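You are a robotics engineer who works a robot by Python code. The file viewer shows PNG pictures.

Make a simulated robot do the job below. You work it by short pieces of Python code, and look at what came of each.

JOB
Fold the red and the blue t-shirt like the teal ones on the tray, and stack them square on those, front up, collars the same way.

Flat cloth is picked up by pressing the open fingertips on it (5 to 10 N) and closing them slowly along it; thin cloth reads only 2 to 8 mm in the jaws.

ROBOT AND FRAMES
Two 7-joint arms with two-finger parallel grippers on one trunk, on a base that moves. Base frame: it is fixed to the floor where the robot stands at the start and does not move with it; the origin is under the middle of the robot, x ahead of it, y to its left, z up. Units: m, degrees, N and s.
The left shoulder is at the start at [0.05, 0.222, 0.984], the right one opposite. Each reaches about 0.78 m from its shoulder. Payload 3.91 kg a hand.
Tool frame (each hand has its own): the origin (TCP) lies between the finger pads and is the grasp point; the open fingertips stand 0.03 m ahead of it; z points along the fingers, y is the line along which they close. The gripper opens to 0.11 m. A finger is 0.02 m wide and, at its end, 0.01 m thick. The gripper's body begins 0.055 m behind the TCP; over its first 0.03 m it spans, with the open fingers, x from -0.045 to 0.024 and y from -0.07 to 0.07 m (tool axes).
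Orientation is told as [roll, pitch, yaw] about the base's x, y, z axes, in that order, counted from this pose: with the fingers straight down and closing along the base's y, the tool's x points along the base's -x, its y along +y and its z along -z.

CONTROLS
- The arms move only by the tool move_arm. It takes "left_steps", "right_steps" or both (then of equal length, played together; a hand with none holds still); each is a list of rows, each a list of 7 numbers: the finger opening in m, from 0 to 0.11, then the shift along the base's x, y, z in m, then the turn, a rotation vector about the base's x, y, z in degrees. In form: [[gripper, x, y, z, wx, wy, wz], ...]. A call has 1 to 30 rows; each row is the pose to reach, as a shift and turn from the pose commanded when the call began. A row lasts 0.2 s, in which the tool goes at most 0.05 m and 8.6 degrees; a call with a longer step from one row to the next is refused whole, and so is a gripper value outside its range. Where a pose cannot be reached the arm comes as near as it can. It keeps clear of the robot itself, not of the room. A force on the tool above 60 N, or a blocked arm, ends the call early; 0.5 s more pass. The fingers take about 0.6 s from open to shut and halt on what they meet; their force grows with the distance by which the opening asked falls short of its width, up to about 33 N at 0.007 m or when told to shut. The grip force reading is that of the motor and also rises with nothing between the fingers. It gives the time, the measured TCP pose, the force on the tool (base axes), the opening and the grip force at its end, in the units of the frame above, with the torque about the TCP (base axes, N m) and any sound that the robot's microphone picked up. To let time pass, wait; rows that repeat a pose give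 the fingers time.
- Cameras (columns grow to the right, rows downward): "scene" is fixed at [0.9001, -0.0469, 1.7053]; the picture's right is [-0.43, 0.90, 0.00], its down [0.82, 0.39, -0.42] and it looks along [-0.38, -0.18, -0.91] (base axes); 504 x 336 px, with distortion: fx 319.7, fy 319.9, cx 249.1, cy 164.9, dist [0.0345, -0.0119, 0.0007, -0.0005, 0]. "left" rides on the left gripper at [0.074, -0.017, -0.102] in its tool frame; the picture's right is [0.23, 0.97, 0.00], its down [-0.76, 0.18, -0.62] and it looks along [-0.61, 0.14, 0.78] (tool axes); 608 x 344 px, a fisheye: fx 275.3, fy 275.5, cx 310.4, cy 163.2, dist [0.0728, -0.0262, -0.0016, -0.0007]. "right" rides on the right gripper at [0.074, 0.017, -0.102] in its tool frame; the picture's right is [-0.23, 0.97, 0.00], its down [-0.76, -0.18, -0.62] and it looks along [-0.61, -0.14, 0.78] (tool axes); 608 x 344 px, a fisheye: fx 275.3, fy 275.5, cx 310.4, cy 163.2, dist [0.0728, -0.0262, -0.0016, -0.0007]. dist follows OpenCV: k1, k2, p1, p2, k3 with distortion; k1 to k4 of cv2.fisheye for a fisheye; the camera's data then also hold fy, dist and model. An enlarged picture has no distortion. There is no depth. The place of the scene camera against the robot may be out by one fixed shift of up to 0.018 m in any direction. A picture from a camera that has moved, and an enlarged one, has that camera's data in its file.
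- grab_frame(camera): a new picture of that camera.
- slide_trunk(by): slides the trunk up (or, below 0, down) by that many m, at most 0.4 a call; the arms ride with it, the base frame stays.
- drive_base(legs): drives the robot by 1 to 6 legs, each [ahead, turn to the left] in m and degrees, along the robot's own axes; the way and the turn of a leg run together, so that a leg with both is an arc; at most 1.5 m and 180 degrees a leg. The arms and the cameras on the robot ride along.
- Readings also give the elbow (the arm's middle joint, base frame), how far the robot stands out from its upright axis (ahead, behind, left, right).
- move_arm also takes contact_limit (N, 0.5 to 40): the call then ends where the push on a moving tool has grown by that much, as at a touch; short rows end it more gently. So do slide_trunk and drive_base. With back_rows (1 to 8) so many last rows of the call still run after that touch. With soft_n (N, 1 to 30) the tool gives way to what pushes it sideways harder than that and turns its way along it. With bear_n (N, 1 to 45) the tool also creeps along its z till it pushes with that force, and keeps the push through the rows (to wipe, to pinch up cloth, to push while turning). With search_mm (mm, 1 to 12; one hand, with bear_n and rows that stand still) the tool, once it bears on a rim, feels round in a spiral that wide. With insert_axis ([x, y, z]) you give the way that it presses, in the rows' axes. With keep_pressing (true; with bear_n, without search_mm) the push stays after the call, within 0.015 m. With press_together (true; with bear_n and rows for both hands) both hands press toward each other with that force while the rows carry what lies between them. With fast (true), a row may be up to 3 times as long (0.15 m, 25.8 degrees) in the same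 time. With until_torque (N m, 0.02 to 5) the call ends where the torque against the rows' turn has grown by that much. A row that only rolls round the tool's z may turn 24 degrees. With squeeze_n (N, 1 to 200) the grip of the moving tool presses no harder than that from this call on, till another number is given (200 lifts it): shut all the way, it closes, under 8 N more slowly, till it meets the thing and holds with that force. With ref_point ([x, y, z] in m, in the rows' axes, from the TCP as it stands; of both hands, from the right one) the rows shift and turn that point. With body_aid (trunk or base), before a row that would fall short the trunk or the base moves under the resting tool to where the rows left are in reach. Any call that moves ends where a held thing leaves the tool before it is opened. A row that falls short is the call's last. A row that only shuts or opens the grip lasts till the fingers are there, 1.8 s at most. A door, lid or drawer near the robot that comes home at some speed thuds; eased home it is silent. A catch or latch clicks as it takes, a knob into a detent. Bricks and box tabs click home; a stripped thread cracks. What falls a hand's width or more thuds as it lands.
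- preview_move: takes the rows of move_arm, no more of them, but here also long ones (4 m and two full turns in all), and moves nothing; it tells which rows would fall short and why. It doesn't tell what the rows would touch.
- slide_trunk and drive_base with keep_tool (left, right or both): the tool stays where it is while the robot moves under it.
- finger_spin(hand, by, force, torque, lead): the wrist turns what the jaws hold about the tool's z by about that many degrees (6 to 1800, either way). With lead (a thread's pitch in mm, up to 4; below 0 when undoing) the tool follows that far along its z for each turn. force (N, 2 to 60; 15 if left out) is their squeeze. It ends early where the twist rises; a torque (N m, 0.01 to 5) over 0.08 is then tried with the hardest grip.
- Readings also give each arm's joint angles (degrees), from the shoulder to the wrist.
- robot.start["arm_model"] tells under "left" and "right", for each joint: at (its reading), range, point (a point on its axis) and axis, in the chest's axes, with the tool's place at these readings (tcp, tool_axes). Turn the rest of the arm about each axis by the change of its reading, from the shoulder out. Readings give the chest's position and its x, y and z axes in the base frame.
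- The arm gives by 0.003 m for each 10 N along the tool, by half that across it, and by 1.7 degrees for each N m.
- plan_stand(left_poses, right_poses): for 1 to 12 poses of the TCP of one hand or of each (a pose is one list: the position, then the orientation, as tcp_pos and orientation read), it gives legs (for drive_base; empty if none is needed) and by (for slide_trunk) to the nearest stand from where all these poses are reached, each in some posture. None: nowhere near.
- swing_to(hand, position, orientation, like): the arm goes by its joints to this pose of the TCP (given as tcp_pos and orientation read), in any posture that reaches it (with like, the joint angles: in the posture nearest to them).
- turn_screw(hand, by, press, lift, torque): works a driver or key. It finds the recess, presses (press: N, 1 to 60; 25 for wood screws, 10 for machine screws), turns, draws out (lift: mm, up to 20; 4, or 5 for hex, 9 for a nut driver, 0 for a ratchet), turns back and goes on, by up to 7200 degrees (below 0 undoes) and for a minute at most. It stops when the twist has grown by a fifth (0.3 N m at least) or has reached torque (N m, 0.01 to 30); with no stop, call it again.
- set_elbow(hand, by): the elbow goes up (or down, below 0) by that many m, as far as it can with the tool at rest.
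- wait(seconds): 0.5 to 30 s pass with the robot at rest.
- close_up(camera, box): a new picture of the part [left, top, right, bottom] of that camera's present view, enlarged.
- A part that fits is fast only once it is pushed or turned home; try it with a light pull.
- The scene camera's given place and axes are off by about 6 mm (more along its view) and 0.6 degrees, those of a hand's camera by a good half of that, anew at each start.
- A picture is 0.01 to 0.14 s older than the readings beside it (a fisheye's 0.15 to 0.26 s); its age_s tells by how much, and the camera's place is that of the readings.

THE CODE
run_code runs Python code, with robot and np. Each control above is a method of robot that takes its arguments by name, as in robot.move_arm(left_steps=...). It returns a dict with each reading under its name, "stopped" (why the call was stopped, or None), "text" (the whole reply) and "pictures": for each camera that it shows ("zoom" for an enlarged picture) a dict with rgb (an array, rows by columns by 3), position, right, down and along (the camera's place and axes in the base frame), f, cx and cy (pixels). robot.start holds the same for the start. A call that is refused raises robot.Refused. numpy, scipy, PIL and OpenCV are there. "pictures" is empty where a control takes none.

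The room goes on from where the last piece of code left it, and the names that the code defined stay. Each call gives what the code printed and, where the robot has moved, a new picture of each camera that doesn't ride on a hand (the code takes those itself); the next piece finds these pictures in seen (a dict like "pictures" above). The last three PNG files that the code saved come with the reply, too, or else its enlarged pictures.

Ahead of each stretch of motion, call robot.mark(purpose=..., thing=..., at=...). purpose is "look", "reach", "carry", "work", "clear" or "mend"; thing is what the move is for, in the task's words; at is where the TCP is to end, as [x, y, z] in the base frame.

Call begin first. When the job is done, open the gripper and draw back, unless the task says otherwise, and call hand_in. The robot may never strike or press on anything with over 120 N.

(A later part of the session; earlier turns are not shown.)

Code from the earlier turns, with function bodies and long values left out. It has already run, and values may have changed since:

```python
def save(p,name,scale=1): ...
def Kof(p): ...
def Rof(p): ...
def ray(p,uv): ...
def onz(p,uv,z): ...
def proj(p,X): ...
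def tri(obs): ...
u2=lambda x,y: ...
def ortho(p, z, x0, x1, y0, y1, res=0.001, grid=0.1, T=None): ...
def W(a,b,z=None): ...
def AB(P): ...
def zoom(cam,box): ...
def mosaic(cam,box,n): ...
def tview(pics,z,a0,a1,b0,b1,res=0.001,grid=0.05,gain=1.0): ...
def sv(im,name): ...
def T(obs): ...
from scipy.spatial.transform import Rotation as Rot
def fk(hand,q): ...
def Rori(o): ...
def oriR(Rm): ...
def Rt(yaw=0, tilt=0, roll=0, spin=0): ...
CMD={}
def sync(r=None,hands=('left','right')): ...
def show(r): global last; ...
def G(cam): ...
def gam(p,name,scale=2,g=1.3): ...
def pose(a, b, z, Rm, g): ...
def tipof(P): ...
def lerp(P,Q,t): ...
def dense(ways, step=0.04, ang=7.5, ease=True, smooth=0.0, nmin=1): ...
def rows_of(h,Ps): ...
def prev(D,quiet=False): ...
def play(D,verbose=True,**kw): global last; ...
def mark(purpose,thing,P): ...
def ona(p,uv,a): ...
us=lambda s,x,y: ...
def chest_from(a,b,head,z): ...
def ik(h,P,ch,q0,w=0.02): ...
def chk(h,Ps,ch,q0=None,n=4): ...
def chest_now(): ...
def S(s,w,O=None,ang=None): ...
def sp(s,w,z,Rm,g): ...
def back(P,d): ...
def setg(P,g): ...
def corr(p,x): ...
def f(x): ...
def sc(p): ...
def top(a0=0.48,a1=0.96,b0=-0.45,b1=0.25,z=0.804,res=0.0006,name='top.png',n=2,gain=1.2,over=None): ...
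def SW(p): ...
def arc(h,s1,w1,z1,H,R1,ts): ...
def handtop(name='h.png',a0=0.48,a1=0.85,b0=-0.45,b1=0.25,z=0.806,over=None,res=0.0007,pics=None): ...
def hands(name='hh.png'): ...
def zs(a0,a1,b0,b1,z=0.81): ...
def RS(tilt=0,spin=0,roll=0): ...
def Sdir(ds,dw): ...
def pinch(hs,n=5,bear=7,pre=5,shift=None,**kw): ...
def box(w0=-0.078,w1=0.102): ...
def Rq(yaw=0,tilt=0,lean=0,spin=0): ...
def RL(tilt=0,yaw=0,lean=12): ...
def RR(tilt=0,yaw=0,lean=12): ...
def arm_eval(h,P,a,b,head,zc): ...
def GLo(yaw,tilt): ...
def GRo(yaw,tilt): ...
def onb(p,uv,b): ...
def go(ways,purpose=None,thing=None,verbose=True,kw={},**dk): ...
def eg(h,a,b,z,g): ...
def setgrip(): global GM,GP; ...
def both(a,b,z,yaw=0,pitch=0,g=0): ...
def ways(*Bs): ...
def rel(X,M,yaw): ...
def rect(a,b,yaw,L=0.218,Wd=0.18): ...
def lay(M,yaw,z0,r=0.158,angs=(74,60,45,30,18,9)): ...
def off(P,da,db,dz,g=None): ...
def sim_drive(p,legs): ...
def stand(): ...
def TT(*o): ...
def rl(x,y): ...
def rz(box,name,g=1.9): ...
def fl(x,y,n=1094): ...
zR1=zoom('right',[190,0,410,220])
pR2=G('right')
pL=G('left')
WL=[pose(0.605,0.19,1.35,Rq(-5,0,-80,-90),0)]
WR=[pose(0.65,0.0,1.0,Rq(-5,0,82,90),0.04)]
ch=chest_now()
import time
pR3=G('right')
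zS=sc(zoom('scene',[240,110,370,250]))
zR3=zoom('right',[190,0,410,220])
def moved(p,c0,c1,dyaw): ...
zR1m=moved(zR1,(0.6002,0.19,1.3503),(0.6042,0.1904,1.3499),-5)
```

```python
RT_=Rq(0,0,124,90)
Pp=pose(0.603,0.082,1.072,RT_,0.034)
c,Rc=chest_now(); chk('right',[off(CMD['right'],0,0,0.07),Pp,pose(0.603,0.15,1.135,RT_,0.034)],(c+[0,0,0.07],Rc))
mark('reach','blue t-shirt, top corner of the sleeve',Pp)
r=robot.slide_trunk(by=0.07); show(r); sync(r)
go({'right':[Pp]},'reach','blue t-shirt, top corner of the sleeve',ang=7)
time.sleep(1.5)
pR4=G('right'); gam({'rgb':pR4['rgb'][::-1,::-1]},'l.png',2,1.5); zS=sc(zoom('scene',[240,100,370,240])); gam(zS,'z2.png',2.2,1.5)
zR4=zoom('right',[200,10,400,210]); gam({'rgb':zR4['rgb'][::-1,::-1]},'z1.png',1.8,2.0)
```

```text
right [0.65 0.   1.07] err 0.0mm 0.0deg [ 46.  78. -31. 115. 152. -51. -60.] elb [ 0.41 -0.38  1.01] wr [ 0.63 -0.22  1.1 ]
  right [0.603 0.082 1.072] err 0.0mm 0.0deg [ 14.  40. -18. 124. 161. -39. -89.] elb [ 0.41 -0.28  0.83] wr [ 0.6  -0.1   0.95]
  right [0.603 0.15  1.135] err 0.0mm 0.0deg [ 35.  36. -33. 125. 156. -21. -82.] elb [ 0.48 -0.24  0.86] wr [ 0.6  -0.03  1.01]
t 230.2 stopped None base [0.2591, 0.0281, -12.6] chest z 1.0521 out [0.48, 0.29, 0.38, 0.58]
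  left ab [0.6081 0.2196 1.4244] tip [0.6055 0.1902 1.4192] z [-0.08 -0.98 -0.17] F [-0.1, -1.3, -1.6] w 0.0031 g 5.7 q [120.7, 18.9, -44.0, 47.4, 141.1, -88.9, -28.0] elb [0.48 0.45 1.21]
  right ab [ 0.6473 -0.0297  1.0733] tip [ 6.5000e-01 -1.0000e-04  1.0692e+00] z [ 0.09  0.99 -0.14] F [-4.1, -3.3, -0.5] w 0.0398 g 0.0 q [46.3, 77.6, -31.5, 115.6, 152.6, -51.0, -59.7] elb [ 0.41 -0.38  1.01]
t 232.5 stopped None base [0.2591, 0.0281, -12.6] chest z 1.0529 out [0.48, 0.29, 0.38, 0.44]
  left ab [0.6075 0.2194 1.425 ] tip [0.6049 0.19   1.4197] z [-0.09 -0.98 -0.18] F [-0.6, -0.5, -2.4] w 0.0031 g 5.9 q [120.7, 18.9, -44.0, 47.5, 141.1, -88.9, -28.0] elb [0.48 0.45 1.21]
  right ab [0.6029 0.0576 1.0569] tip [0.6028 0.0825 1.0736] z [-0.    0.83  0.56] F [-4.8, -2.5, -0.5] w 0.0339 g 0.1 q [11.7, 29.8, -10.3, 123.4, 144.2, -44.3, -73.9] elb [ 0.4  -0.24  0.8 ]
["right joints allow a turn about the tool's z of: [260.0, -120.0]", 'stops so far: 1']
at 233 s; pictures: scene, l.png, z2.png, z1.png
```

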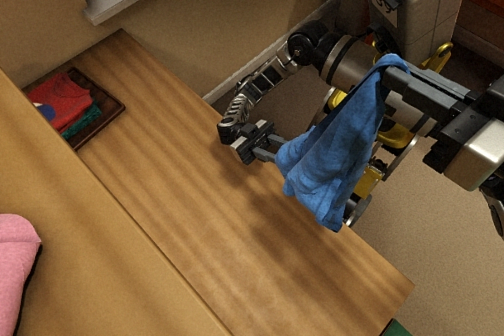

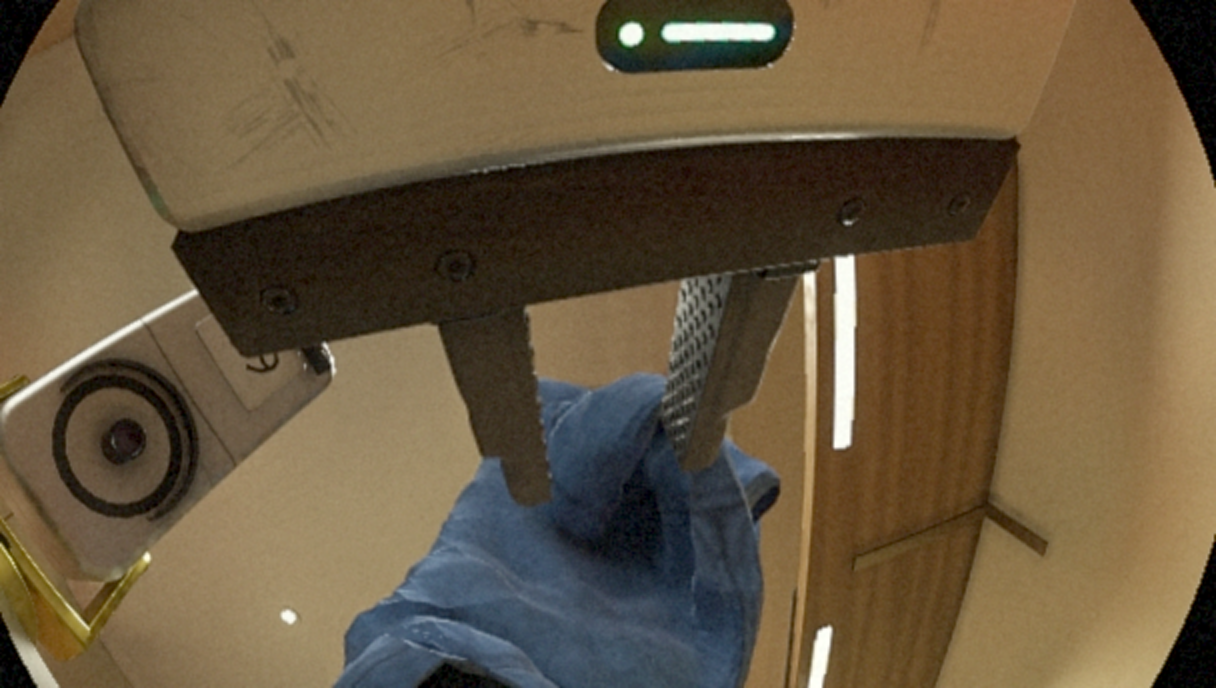

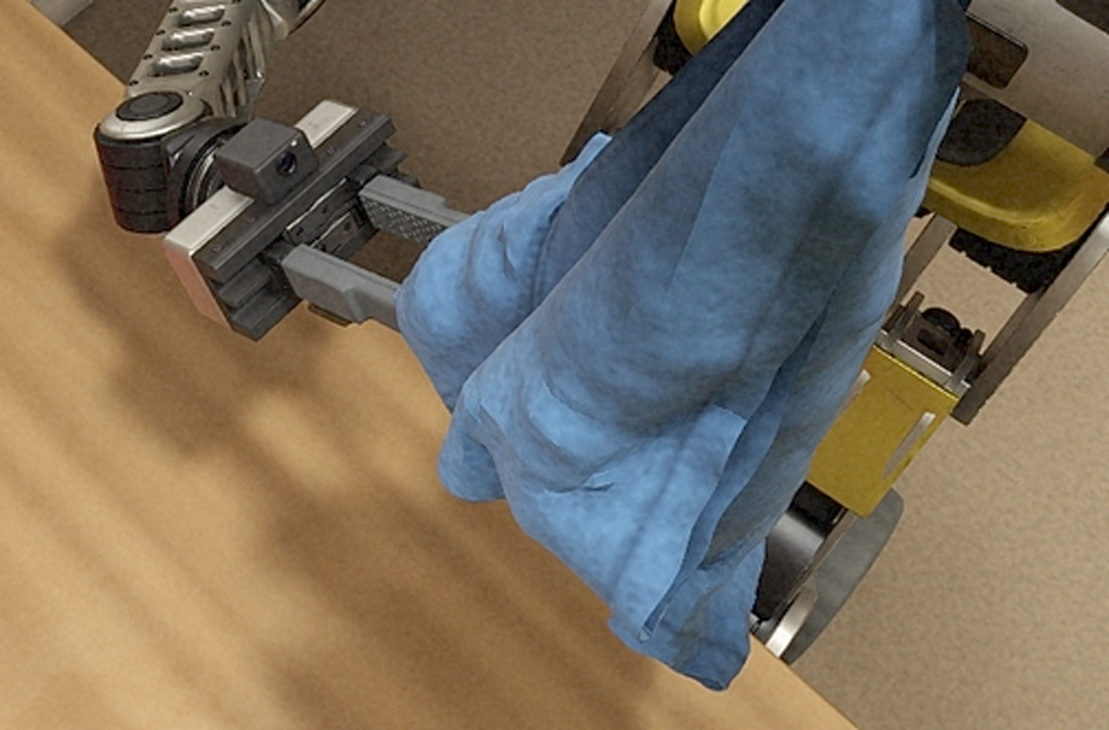

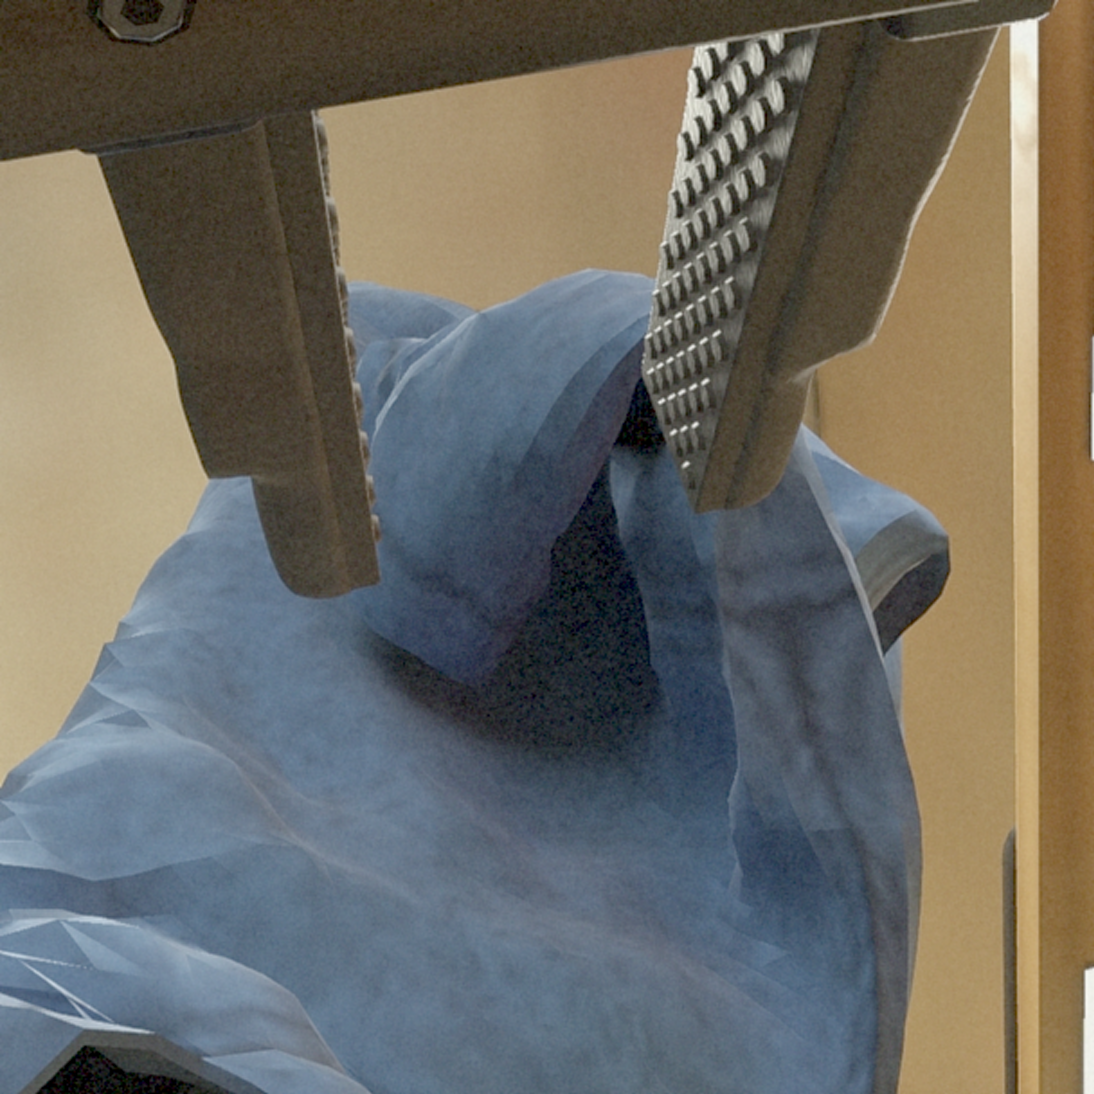

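```python
zR3m=moved(zR3,(0.6042,0.1904,1.3499),(0.6049,0.19,1.4197),0); zR1m=moved(zR1,(0.6002,0.19,1.3503),(0.6049,0.19,1.4197),-5)
print('T',TT((zR4,1.8,fl(478,682)),(zR3m,1.8,fl(195,505))),TT((zR4,1.8,fl(478,682)),(zR1m,1.8,fl(470,617))))
print('arm',TT((zR4,1.8,fl(790,610)),(zR3m,1.8,fl(415,580))))
for u in [(478,682),(510,590),(550,520),(590,420),(635,345),(375,630),(385,500)]:
    print(u,[tuple(float(v) for v in AB(onz(zR4,us(1.8,*fl(*u)),z)).round(3)) for z in (1.11,1.12,1.13)])
for u in [(470,617),(520,600),(570,590),(650,555),(738,545)]:
    print(u,[tuple(float(v) for v in onb(zR1m,us(1.8,*fl(*u)),b)) for b in (0.09,0.11,0.13,0.15)])
```

```text
T (array([0.604, 0.154, 1.128]), [0.0016, 0.0016]) (array([0.605, 0.152, 1.127]), [0.0019, 0.0019])
arm (array([0.65 , 0.128, 1.092]), [0.0043, 0.0043])
(478, 682) [(0.601, 0.14, 1.11), (0.602, 0.148, 1.12), (0.603, 0.155, 1.13)]
(510, 590) [(0.608, 0.125, 1.11), (0.609, 0.132, 1.12), (0.611, 0.138, 1.13)]
(550, 520) [(0.616, 0.115, 1.11), (0.617, 0.121, 1.12), (0.619, 0.127, 1.13)]
(590, 420) [(0.623, 0.1, 1.11), (0.626, 0.105, 1.12), (0.628, 0.11, 1.13)]
(635, 345) [(0.631, 0.09, 1.11), (0.634, 0.094, 1.12), (0.637, 0.098, 1.13)]
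(375, 630) [(0.587, 0.127, 1.11), (0.587, 0.134, 1.12), (0.587, 0.14, 1.13)]
(385, 500) [(0.592, 0.106, 1.11), (0.592, 0.112, 1.12), (0.593, 0.117, 1.13)]
(470, 617) [(0.596, 0.09, 1.11), (0.6, 0.11, 1.115), (0.603, 0.13, 1.121), (0.606, 0.15, 1.126)]
(520, 600) [(0.607, 0.09, 1.111), (0.612, 0.11, 1.117), (0.616, 0.13, 1.122), (0.62, 0.15, 1.128)]
(570, 590) [(0.618, 0.09, 1.111), (0.623, 0.11, 1.117), (0.628, 0.13, 1.122), (0.634, 0.15, 1.128)]
(650, 555) [(0.637, 0.09, 1.115), (0.644, 0.11, 1.121), (0.651, 0.13, 1.127), (0.657, 0.15, 1.133)]
(738, 545) [(0.657, 0.09, 1.114), (0.665, 0.11, 1.119), (0.674, 0.13, 1.125), (0.682, 0.15, 1.131)]
at 233 s; pictures: none, as the robot has not moved
```

```python
RT_=Rq(10,0,125,90)
go({'right':[pose(0.607,0.122,1.098,Rq(6,0,125,90),0.044),pose(0.603,0.146,1.141,RT_,0.044)]},'reach','blue t-shirt, top corner of the sleeve',step=0.018,smooth=0.7)
zR5=zoom('right',[200,10,400,210]); gam({'rgb':zR5['rgb'][::-1,::-1]},'z1.png',1.8,2.0)
zS=sc(zoom('scene',[240,100,370,240])); gam(zS,'z2.png',2.2,1.5)
```

```text
t 234.3 stopped None base [0.2591, 0.0281, -12.6] chest z 1.0528 out [0.48, 0.29, 0.38, 0.4]
  left ab [0.6076 0.2197 1.4249] tip [0.605  0.1903 1.4196] z [-0.09 -0.98 -0.18] F [-0.7, -0.2, -2.4] w 0.0031 g 6.5 q [120.7, 18.9, -44.0, 47.5, 141.1, -88.9, -28.0] elb [0.48 0.45 1.21]
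  right ab [0.6072 0.122  1.125 ] tip [0.6028 0.1462 1.1422] z [-0.15  0.81  0.57] F [-5.6, -4.0, -0.9] w 0.0449 g 0.0 q [32.5, 23.5, -22.9, 117.9, 140.5, -39.2, -62.6] elb [ 0.48 -0.19  0.83]
["right joints allow a turn about the tool's z of: [250.0, -130.0]", 'stops so far: 1']
at 235 s; pictures: scene, z1.png, z2.png
```

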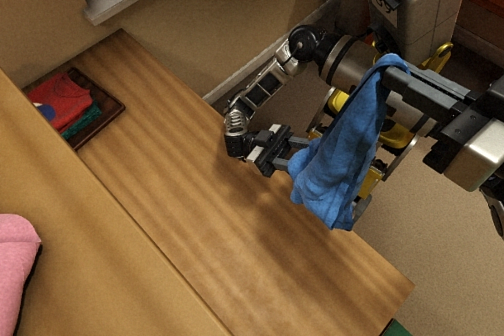

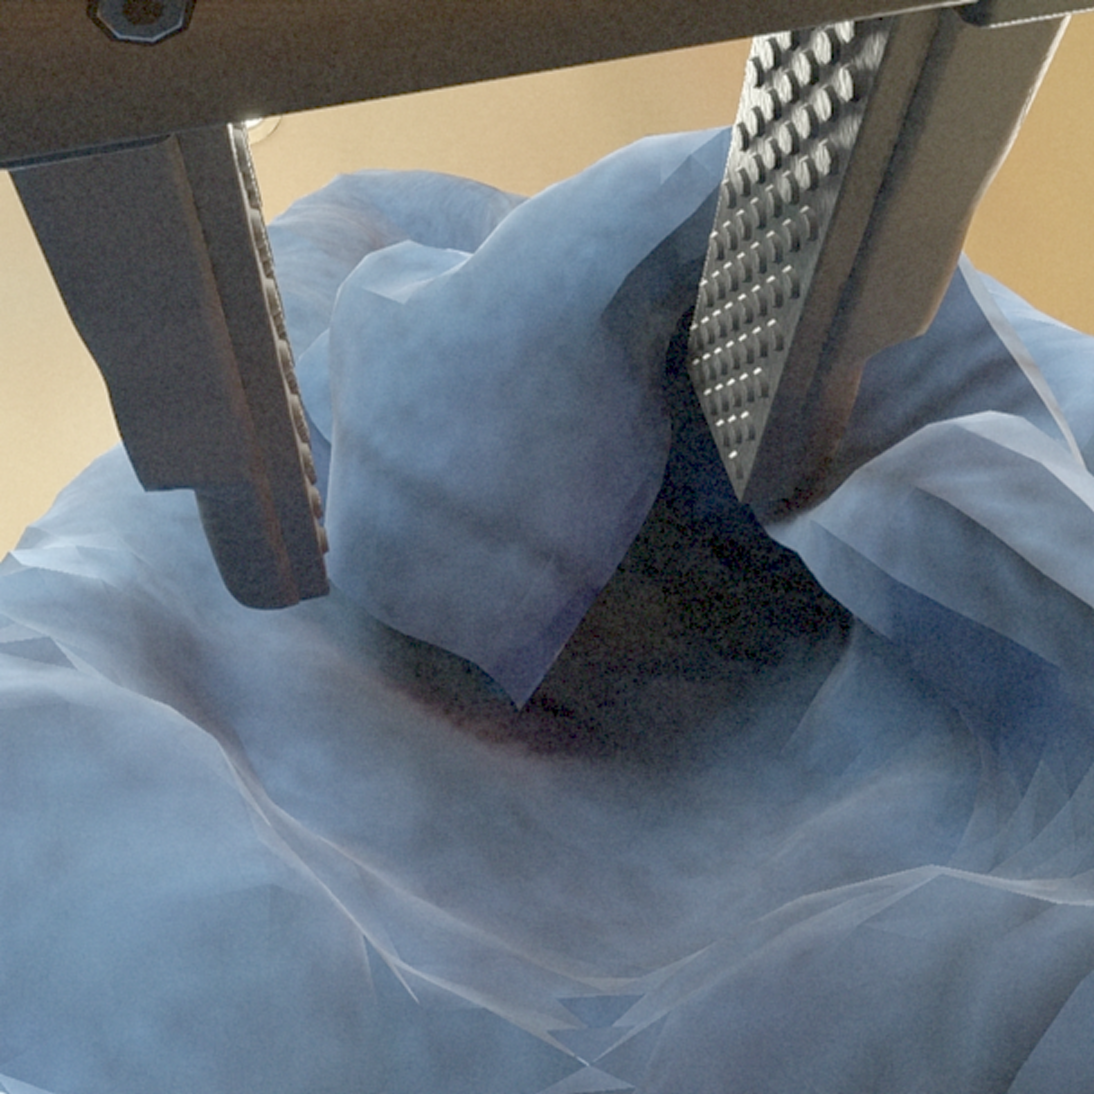

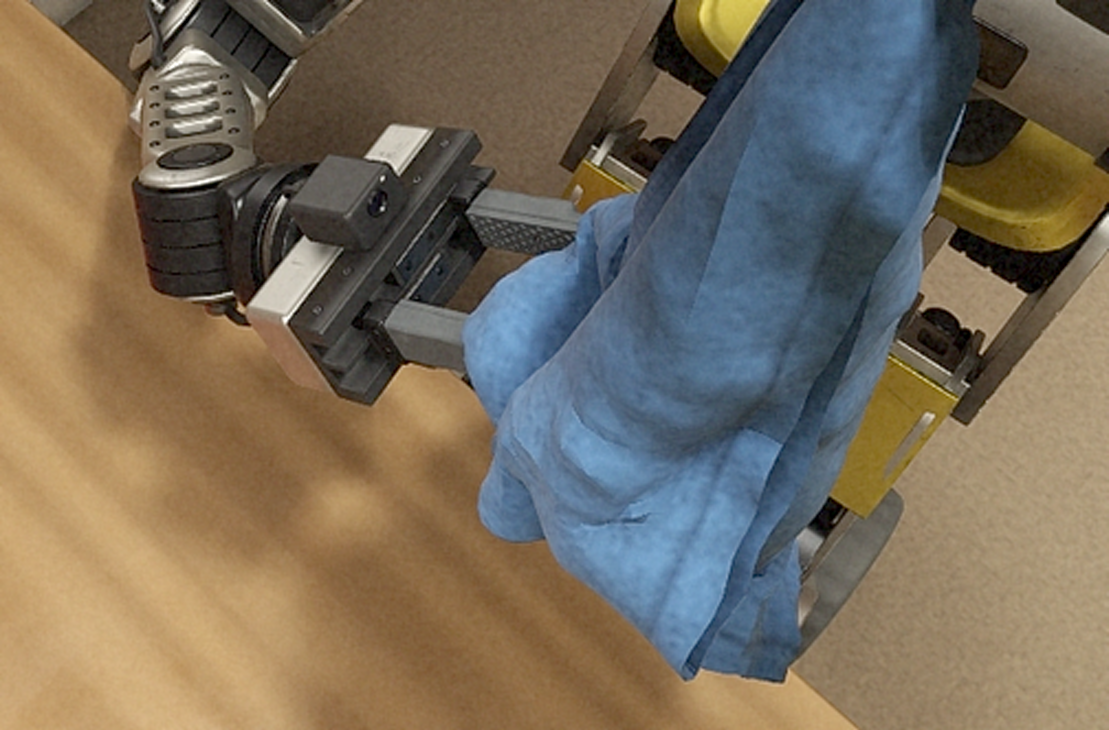

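```python
mark('reach','blue t-shirt, top corner of the sleeve',CMD['right'])
r=robot.set_elbow(hand='right',by=0.09); show(r); print(r['text'][-300:])
zR5=zoom('right',[200,10,400,210]); gam({'rgb':zR5['rgb'][::-1,::-1]},'z1.png',1.8,2.0)
zS=sc(zoom('scene',[240,100,370,240])); gam(zS,'z2.png',2.2,1.5)
```

```text
t 236.3 stopped None base [0.2591, 0.0281, -12.6] chest z 1.0525 out [0.48, 0.29, 0.38, 0.45]
  left ab [0.6074 0.2193 1.4252] tip [0.6049 0.1899 1.4199] z [-0.08 -0.98 -0.18] F [0.2, -0.6, -1.7] w 0.0031 g 6.1 q [120.8, 18.8, -44.0, 47.3, 141.1, -89.0, -28.0] elb [0.48 0.45 1.21]
  right ab [0.6072 0.1215 1.1249] tip [0.6028 0.1457 1.1421] z [-0.15  0.81  0.57] F [-5.0, -2.8, -1.3] w 0.0449 g 0.0 q [39.1, 34.4, -33.9, 118.0, 163.1, -33.0, -81.7] elb [ 0.5  -0.24  0.87]
ar as the arm can: row 1
trunk travel left (down, up): [-0.294, 0.188]
robot x, y, heading: [0.2591, 0.0281, -12.6]
stands out: [0.48, 0.29, 0.38, 0.45]
chest position: [0.2564, 0.0301, 1.0525]
chest axes: [[0.9756, -0.2196, 0.0001], [0.2196, 0.9756, 0.0001], [-0.0001, -0.0001, 1.0]]
stops so far: 1
at 237 s; pictures: scene, z1.png, z2.png
```

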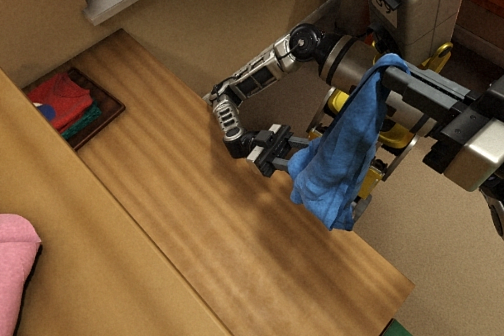

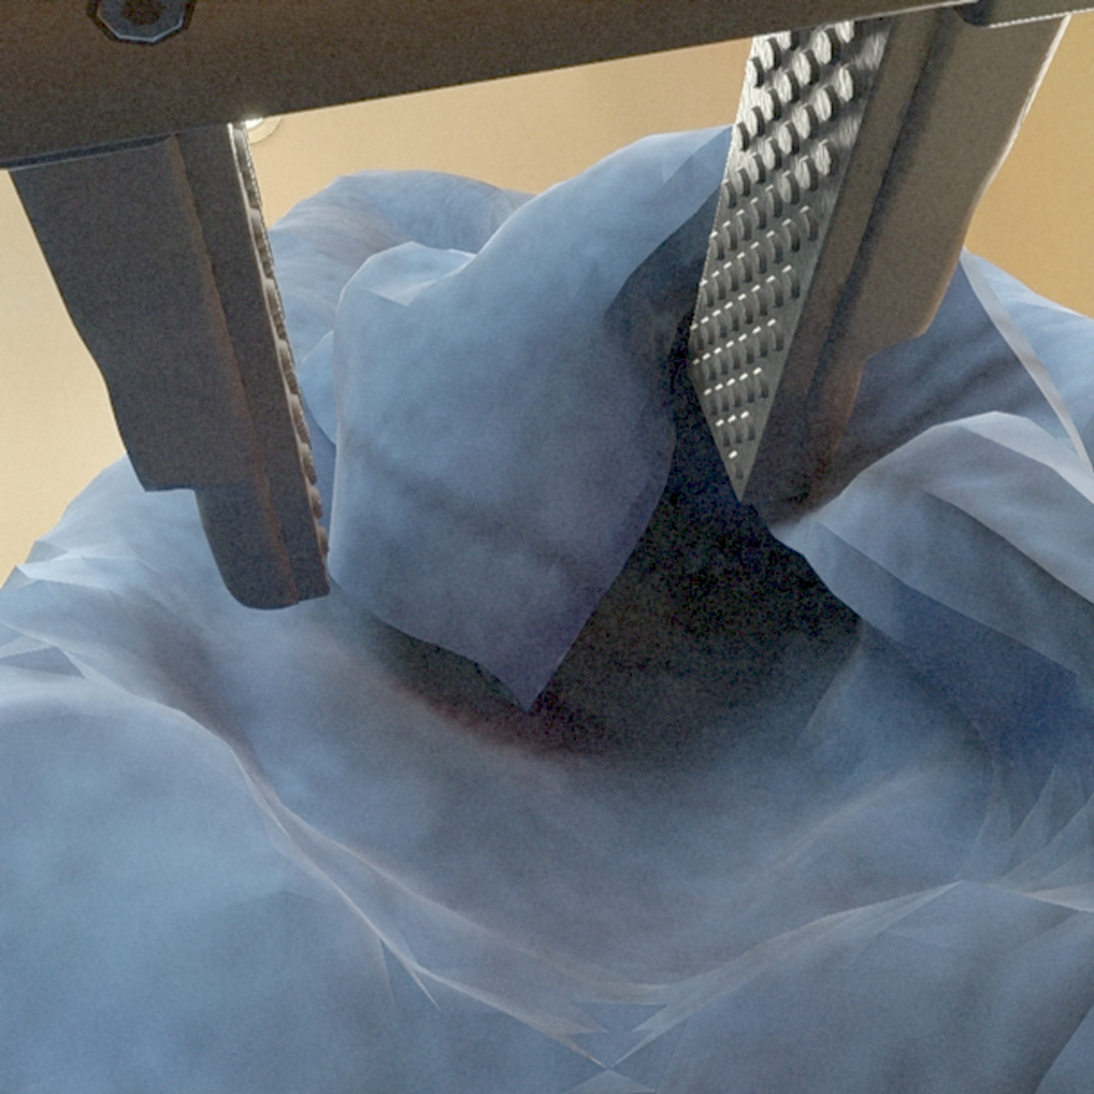

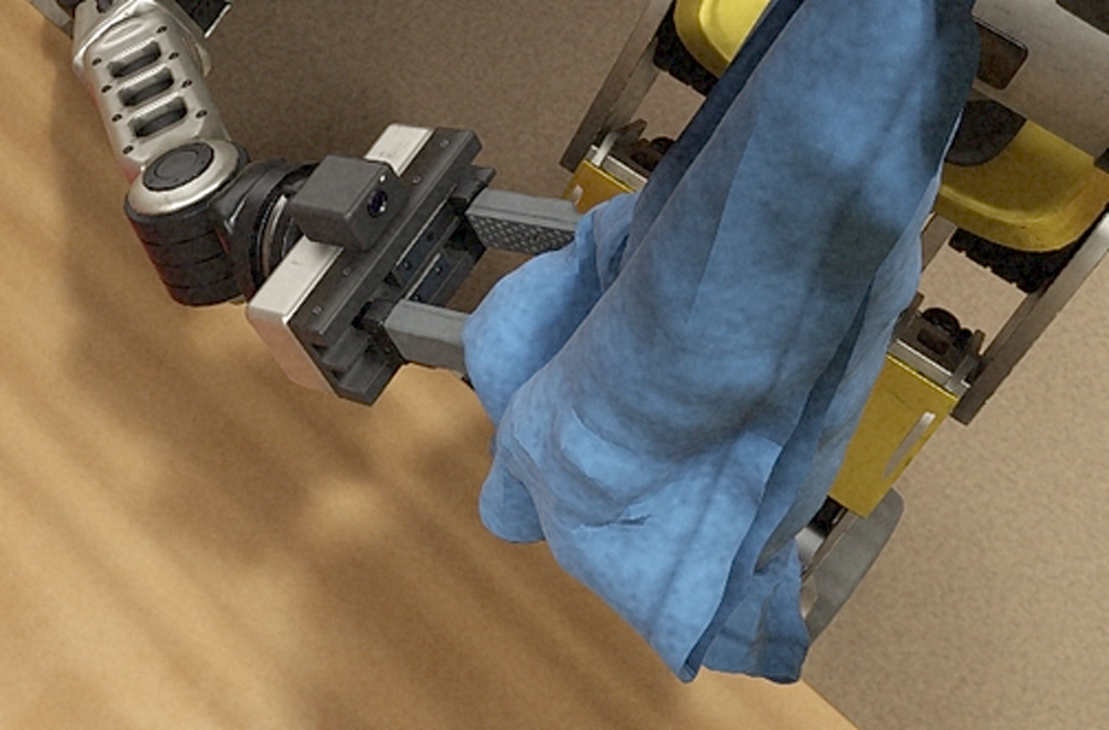

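```python
go({'right':[pose(0.598,0.144,1.146,RT_,0.034),pose(0.597,0.150,1.158,RT_,0.032)]},'reach','blue t-shirt, top corner of the sleeve',step=0.006,ease=False)
zR6=zoom('right',[200,10,400,210]); gam({'rgb':zR6['rgb'][::-1,::-1]},'z1.png',1.8,2.0)
zS=sc(zoom('scene',[240,100,370,240])); gam(zS,'z2.png',2.2,1.5)
```

```text
t 237.9 stopped None base [0.2591, 0.0281, -12.6] chest z 1.0518 out [0.48, 0.29, 0.38, 0.44]
  left ab [0.6077 0.2198 1.425 ] tip [0.6051 0.1904 1.4197] z [-0.09 -0.98 -0.18] F [0.4, -0.1, -1.3] w 0.0031 g 5.6 q [120.9, 18.7, -44.0, 47.0, 141.1, -89.1, -28.0] elb [0.48 0.45 1.21]
  right ab [0.6013 0.1261 1.1415] tip [0.5969 0.1503 1.1587] z [-0.15  0.81  0.57] F [-4.7, -3.2, -1.1] w 0.0308 g 0.1 q [40.0, 31.8, -31.7, 119.4, 156.2, -30.9, -73.6] elb [ 0.5  -0.23  0.86]
["right joints allow a turn about the tool's z of: [250.0, -130.0]", 'stops so far: 1']
at 239 s; pictures: scene, z1.png, z2.png
```

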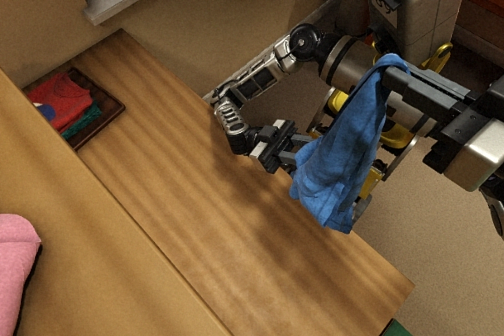

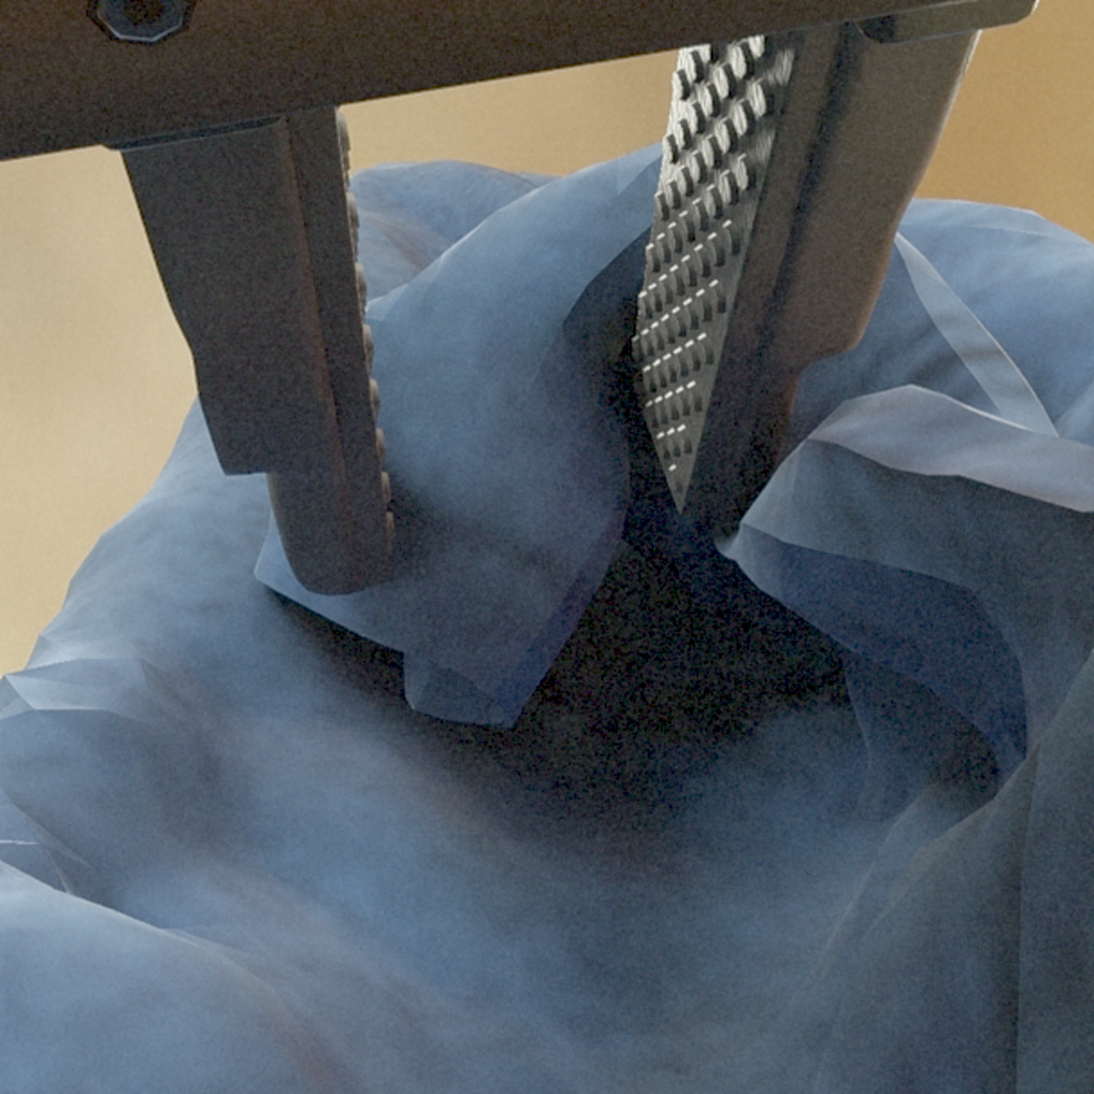

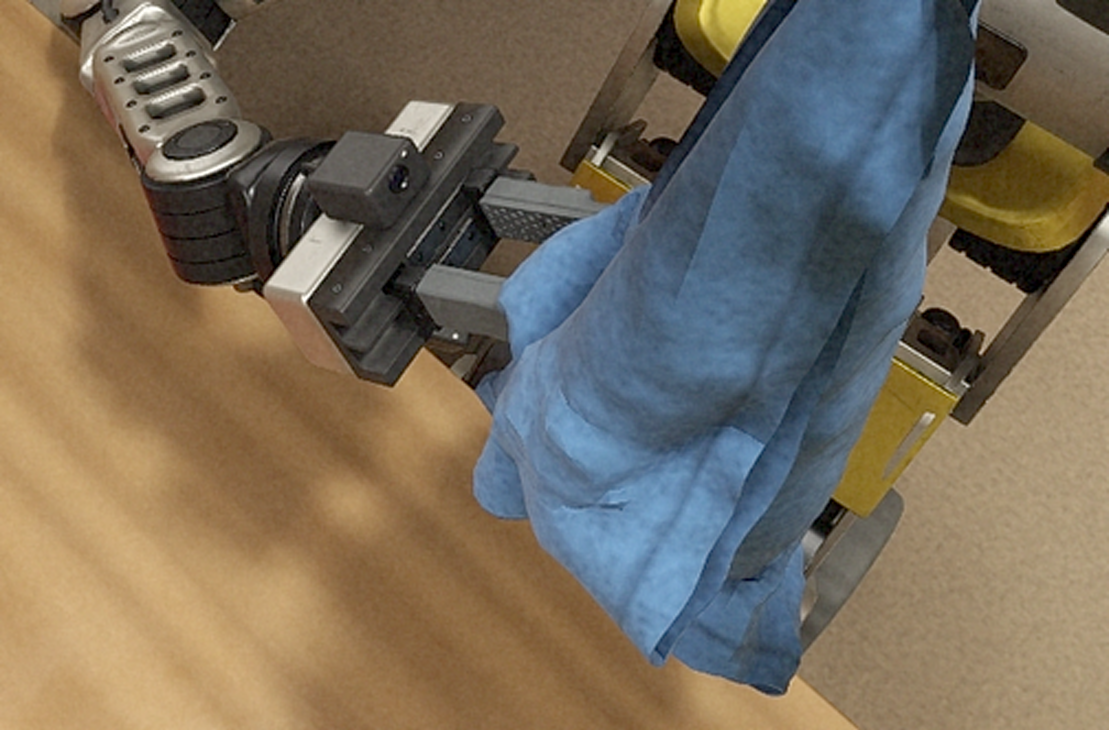

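```python
C=CMD['right']; mark('reach','blue t-shirt, top corner of the sleeve',C)
r=play({'right':[setg(C,g) for g in (0.022,0.014,0.006,0,0)]})
zR6=zoom('right',[200,10,400,210]); gam({'rgb':zR6['rgb'][::-1,::-1]},'z1.png',1.8,2.0)
zS=sc(zoom('scene',[240,100,370,240])); gam(zS,'z2.png',2.2,1.5)
```

```text
t 240.9 stopped None base [0.2591, 0.0281, -12.6] chest z 1.0518 out [0.48, 0.29, 0.38, 0.44]
  left ab [0.6076 0.2197 1.4249] tip [0.605  0.1903 1.4196] z [-0.09 -0.98 -0.18] F [0.4, 0.0, -1.3] w 0.0031 g 5.9 q [120.9, 18.7, -44.0, 47.1, 141.1, -89.1, -28.0] elb [0.48 0.45 1.21]
  right ab [0.6015 0.1261 1.1413] tip [0.5971 0.1503 1.1585] z [-0.15  0.81  0.57] F [-4.7, -3.1, -0.9] w 0.0031 g 33.1 q [40.0, 31.8, -31.8, 119.4, 156.2, -30.9, -73.7] elb [ 0.5  -0.23  0.86]
["right joints allow a turn about the tool's z of: [250.0, -130.0]", 'stops so far: 1']
at 241 s; pictures: scene, z1.png, z2.png
```

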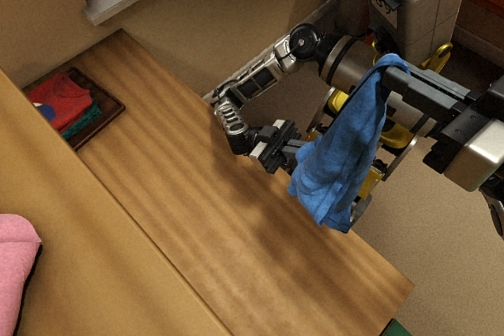

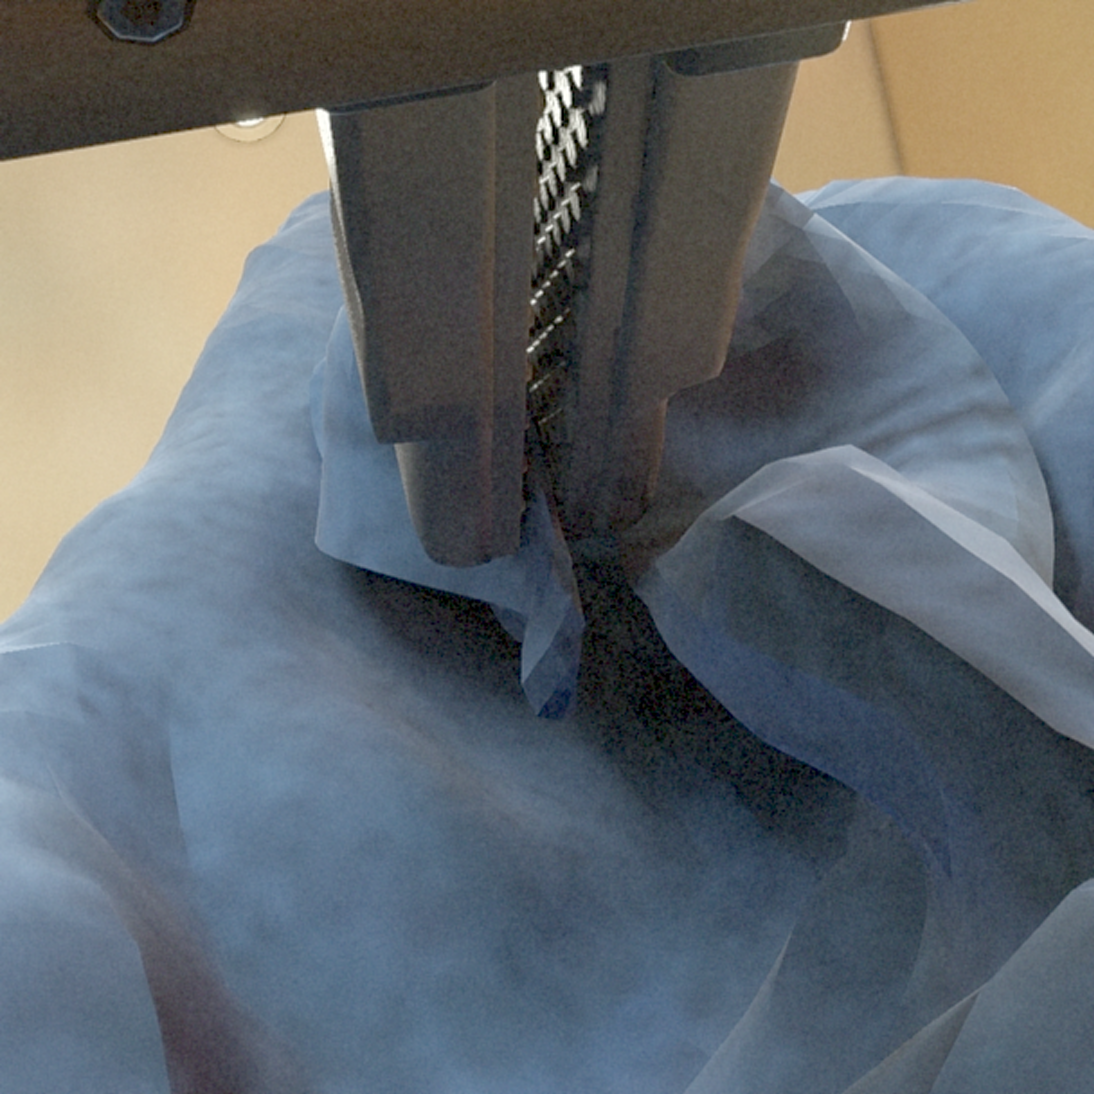

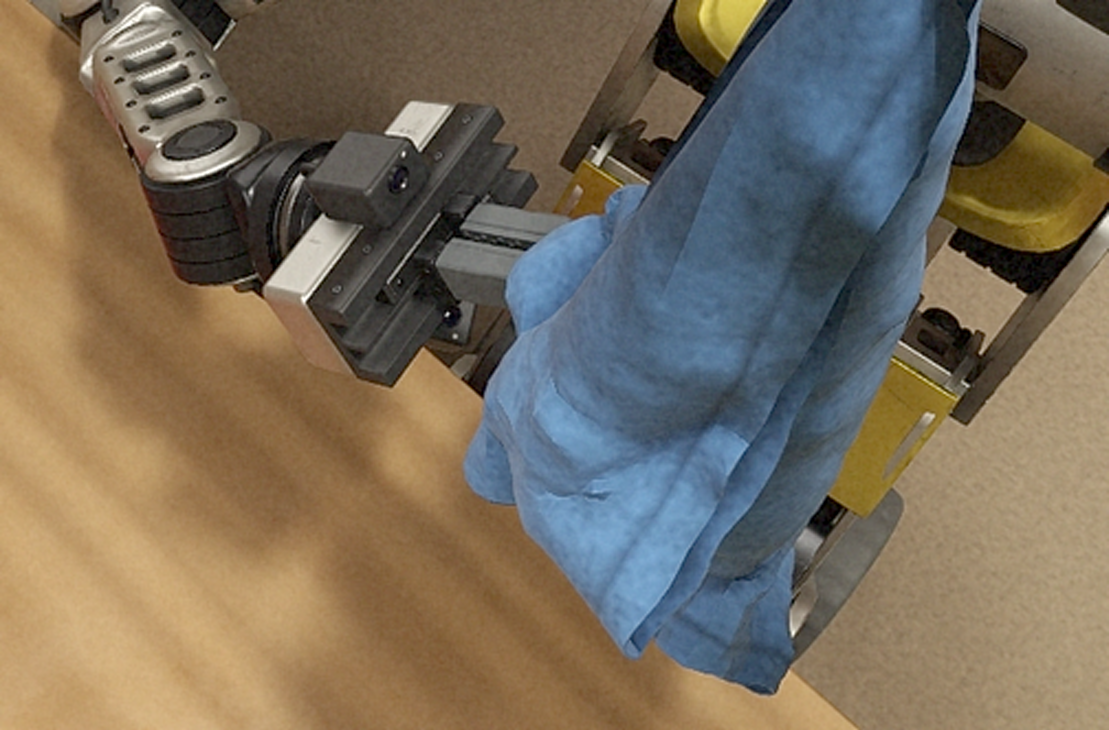

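```python
WR=[pose(0.575,0.10,1.168,Rq(6,0,114,52),0),pose(0.575,0.045,1.195,Rq(2,0,100,2),0),pose(0.59,0.0,1.265,Rq(0,0,82,-48),0),pose(0.60,-0.015,1.35,Rq(0,0,68,-90),0)]
WL=[pose(0.605,0.20,1.415,Rq(-4,0,-79,-90),0),pose(0.605,0.22,1.40,Rq(-2,0,-77,-90),0),pose(0.603,0.255,1.35,Rq(0,0,-70,-90),0),pose(0.60,0.285,1.28,Rq(0,0,-60,-90),0)]
ch=chest_now(); chk('left',[CMD['left']]+WL,ch); chk('right',[CMD['right']]+WR,ch)
go({'left':WL,'right':WR},'work','blue t-shirt, spread it',step=0.025,ang=8,smooth=1.0)
time.sleep(1.0)
pL,pR=hands(); zS=sc(zoom('scene',[150,20,470,300])); gam(zS,'z2.png',2.2,1.5)
```

```text
left [0.606 0.19  1.419] err 0.0mm 0.0deg [121.  19. -44.  47. 141. -89. -28.] elb [0.48 0.45 1.21] wr [0.62 0.41 1.46]
  left [0.605 0.2   1.415] err 0.0mm 0.0deg [121.  20. -44.  48. 141. -90. -27.] elb [0.48 0.46 1.21] wr [0.62 0.42 1.46]
  left [0.605 0.22  1.4  ] err 0.0mm 0.0deg [119.  24. -45.  52. 140. -91. -26.] elb [0.47 0.48 1.2 ] wr [0.61 0.43 1.45]
  left [0.603 0.255 1.35 ] err 0.0mm 0.0deg [115.  32. -46.  61. 139. -95. -26.] elb [0.47 0.51 1.18] wr [0.6  0.46 1.43]
  left [0.6   0.285 1.28 ] err 0.0mm 0.0deg [ 110.   38.  -48.   70.  138. -100.  -28.] elb [0.45 0.54 1.15] wr [0.6  0.48 1.39]
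  right [0.597 0.15  1.158] err 0.0mm 0.0deg [ 40.  32. -32. 120. 156. -31. -74.] elb [ 0.5  -0.23  0.86] wr [ 0.63 -0.03  1.03]
  right [0.575 0.1   1.168] err 0.0mm 0.0deg [ 43.  53. -27. 129. 161. -28. -27.] elb [ 0.48 -0.31  0.93] wr [ 0.6  -0.1   1.08]
  right [0.575 0.045 1.195] err 0.0mm 0.0deg [ 51.  70. -21. 126. 161. -39.  39.] elb [ 0.44 -0.36  1.  ] wr [ 0.58 -0.17  1.16]
  right [0.59  0.    1.265] err 0.0mm 0.0deg [ 93.  67. -41. 104. 150. -66. 113.] elb [ 0.47 -0.35  1.07] wr [ 0.59 -0.22  1.3 ]
  right [ 0.6   -0.015  1.35 ] err 0.0mm 0.0deg [123.  50. -55.  73. 143. -92. 162.] elb [ 0.5  -0.3   1.17] wr [ 0.6  -0.22  1.43]
t 246.4 stopped None base [0.2591, 0.0281, -12.6] chest z 1.052 out [0.46, 0.29, 0.46, 0.51]
  left ab [0.5995 0.3109 1.296 ] tip [0.5995 0.2849 1.281 ] z [-0.   -0.87 -0.5 ] F [-1.0, -0.9, -1.7] w 0.0031 g 5.9 q [109.8, 37.8, -46.0, 70.2, 137.0, -100.7, -27.4] elb [0.46 0.54 1.15]
  right ab [ 0.5997 -0.0425  1.3617] tip [ 0.5999 -0.0146  1.3505] z [ 0.    0.93 -0.37] F [-3.1, -0.8, -1.9] w 0.0031 g 33.0 q [121.1, 48.8, -50.6, 73.4, 140.6, -92.8, 163.0] elb [ 0.5  -0.29  1.17]
["left joints allow a turn about the tool's z of: [150.0, -210.0]", "right joints allow a turn about the tool's z of: [10.0, -350.0]", 'stops so far: 1']
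at 248 s; pictures: scene, hh.png, z2.png
```

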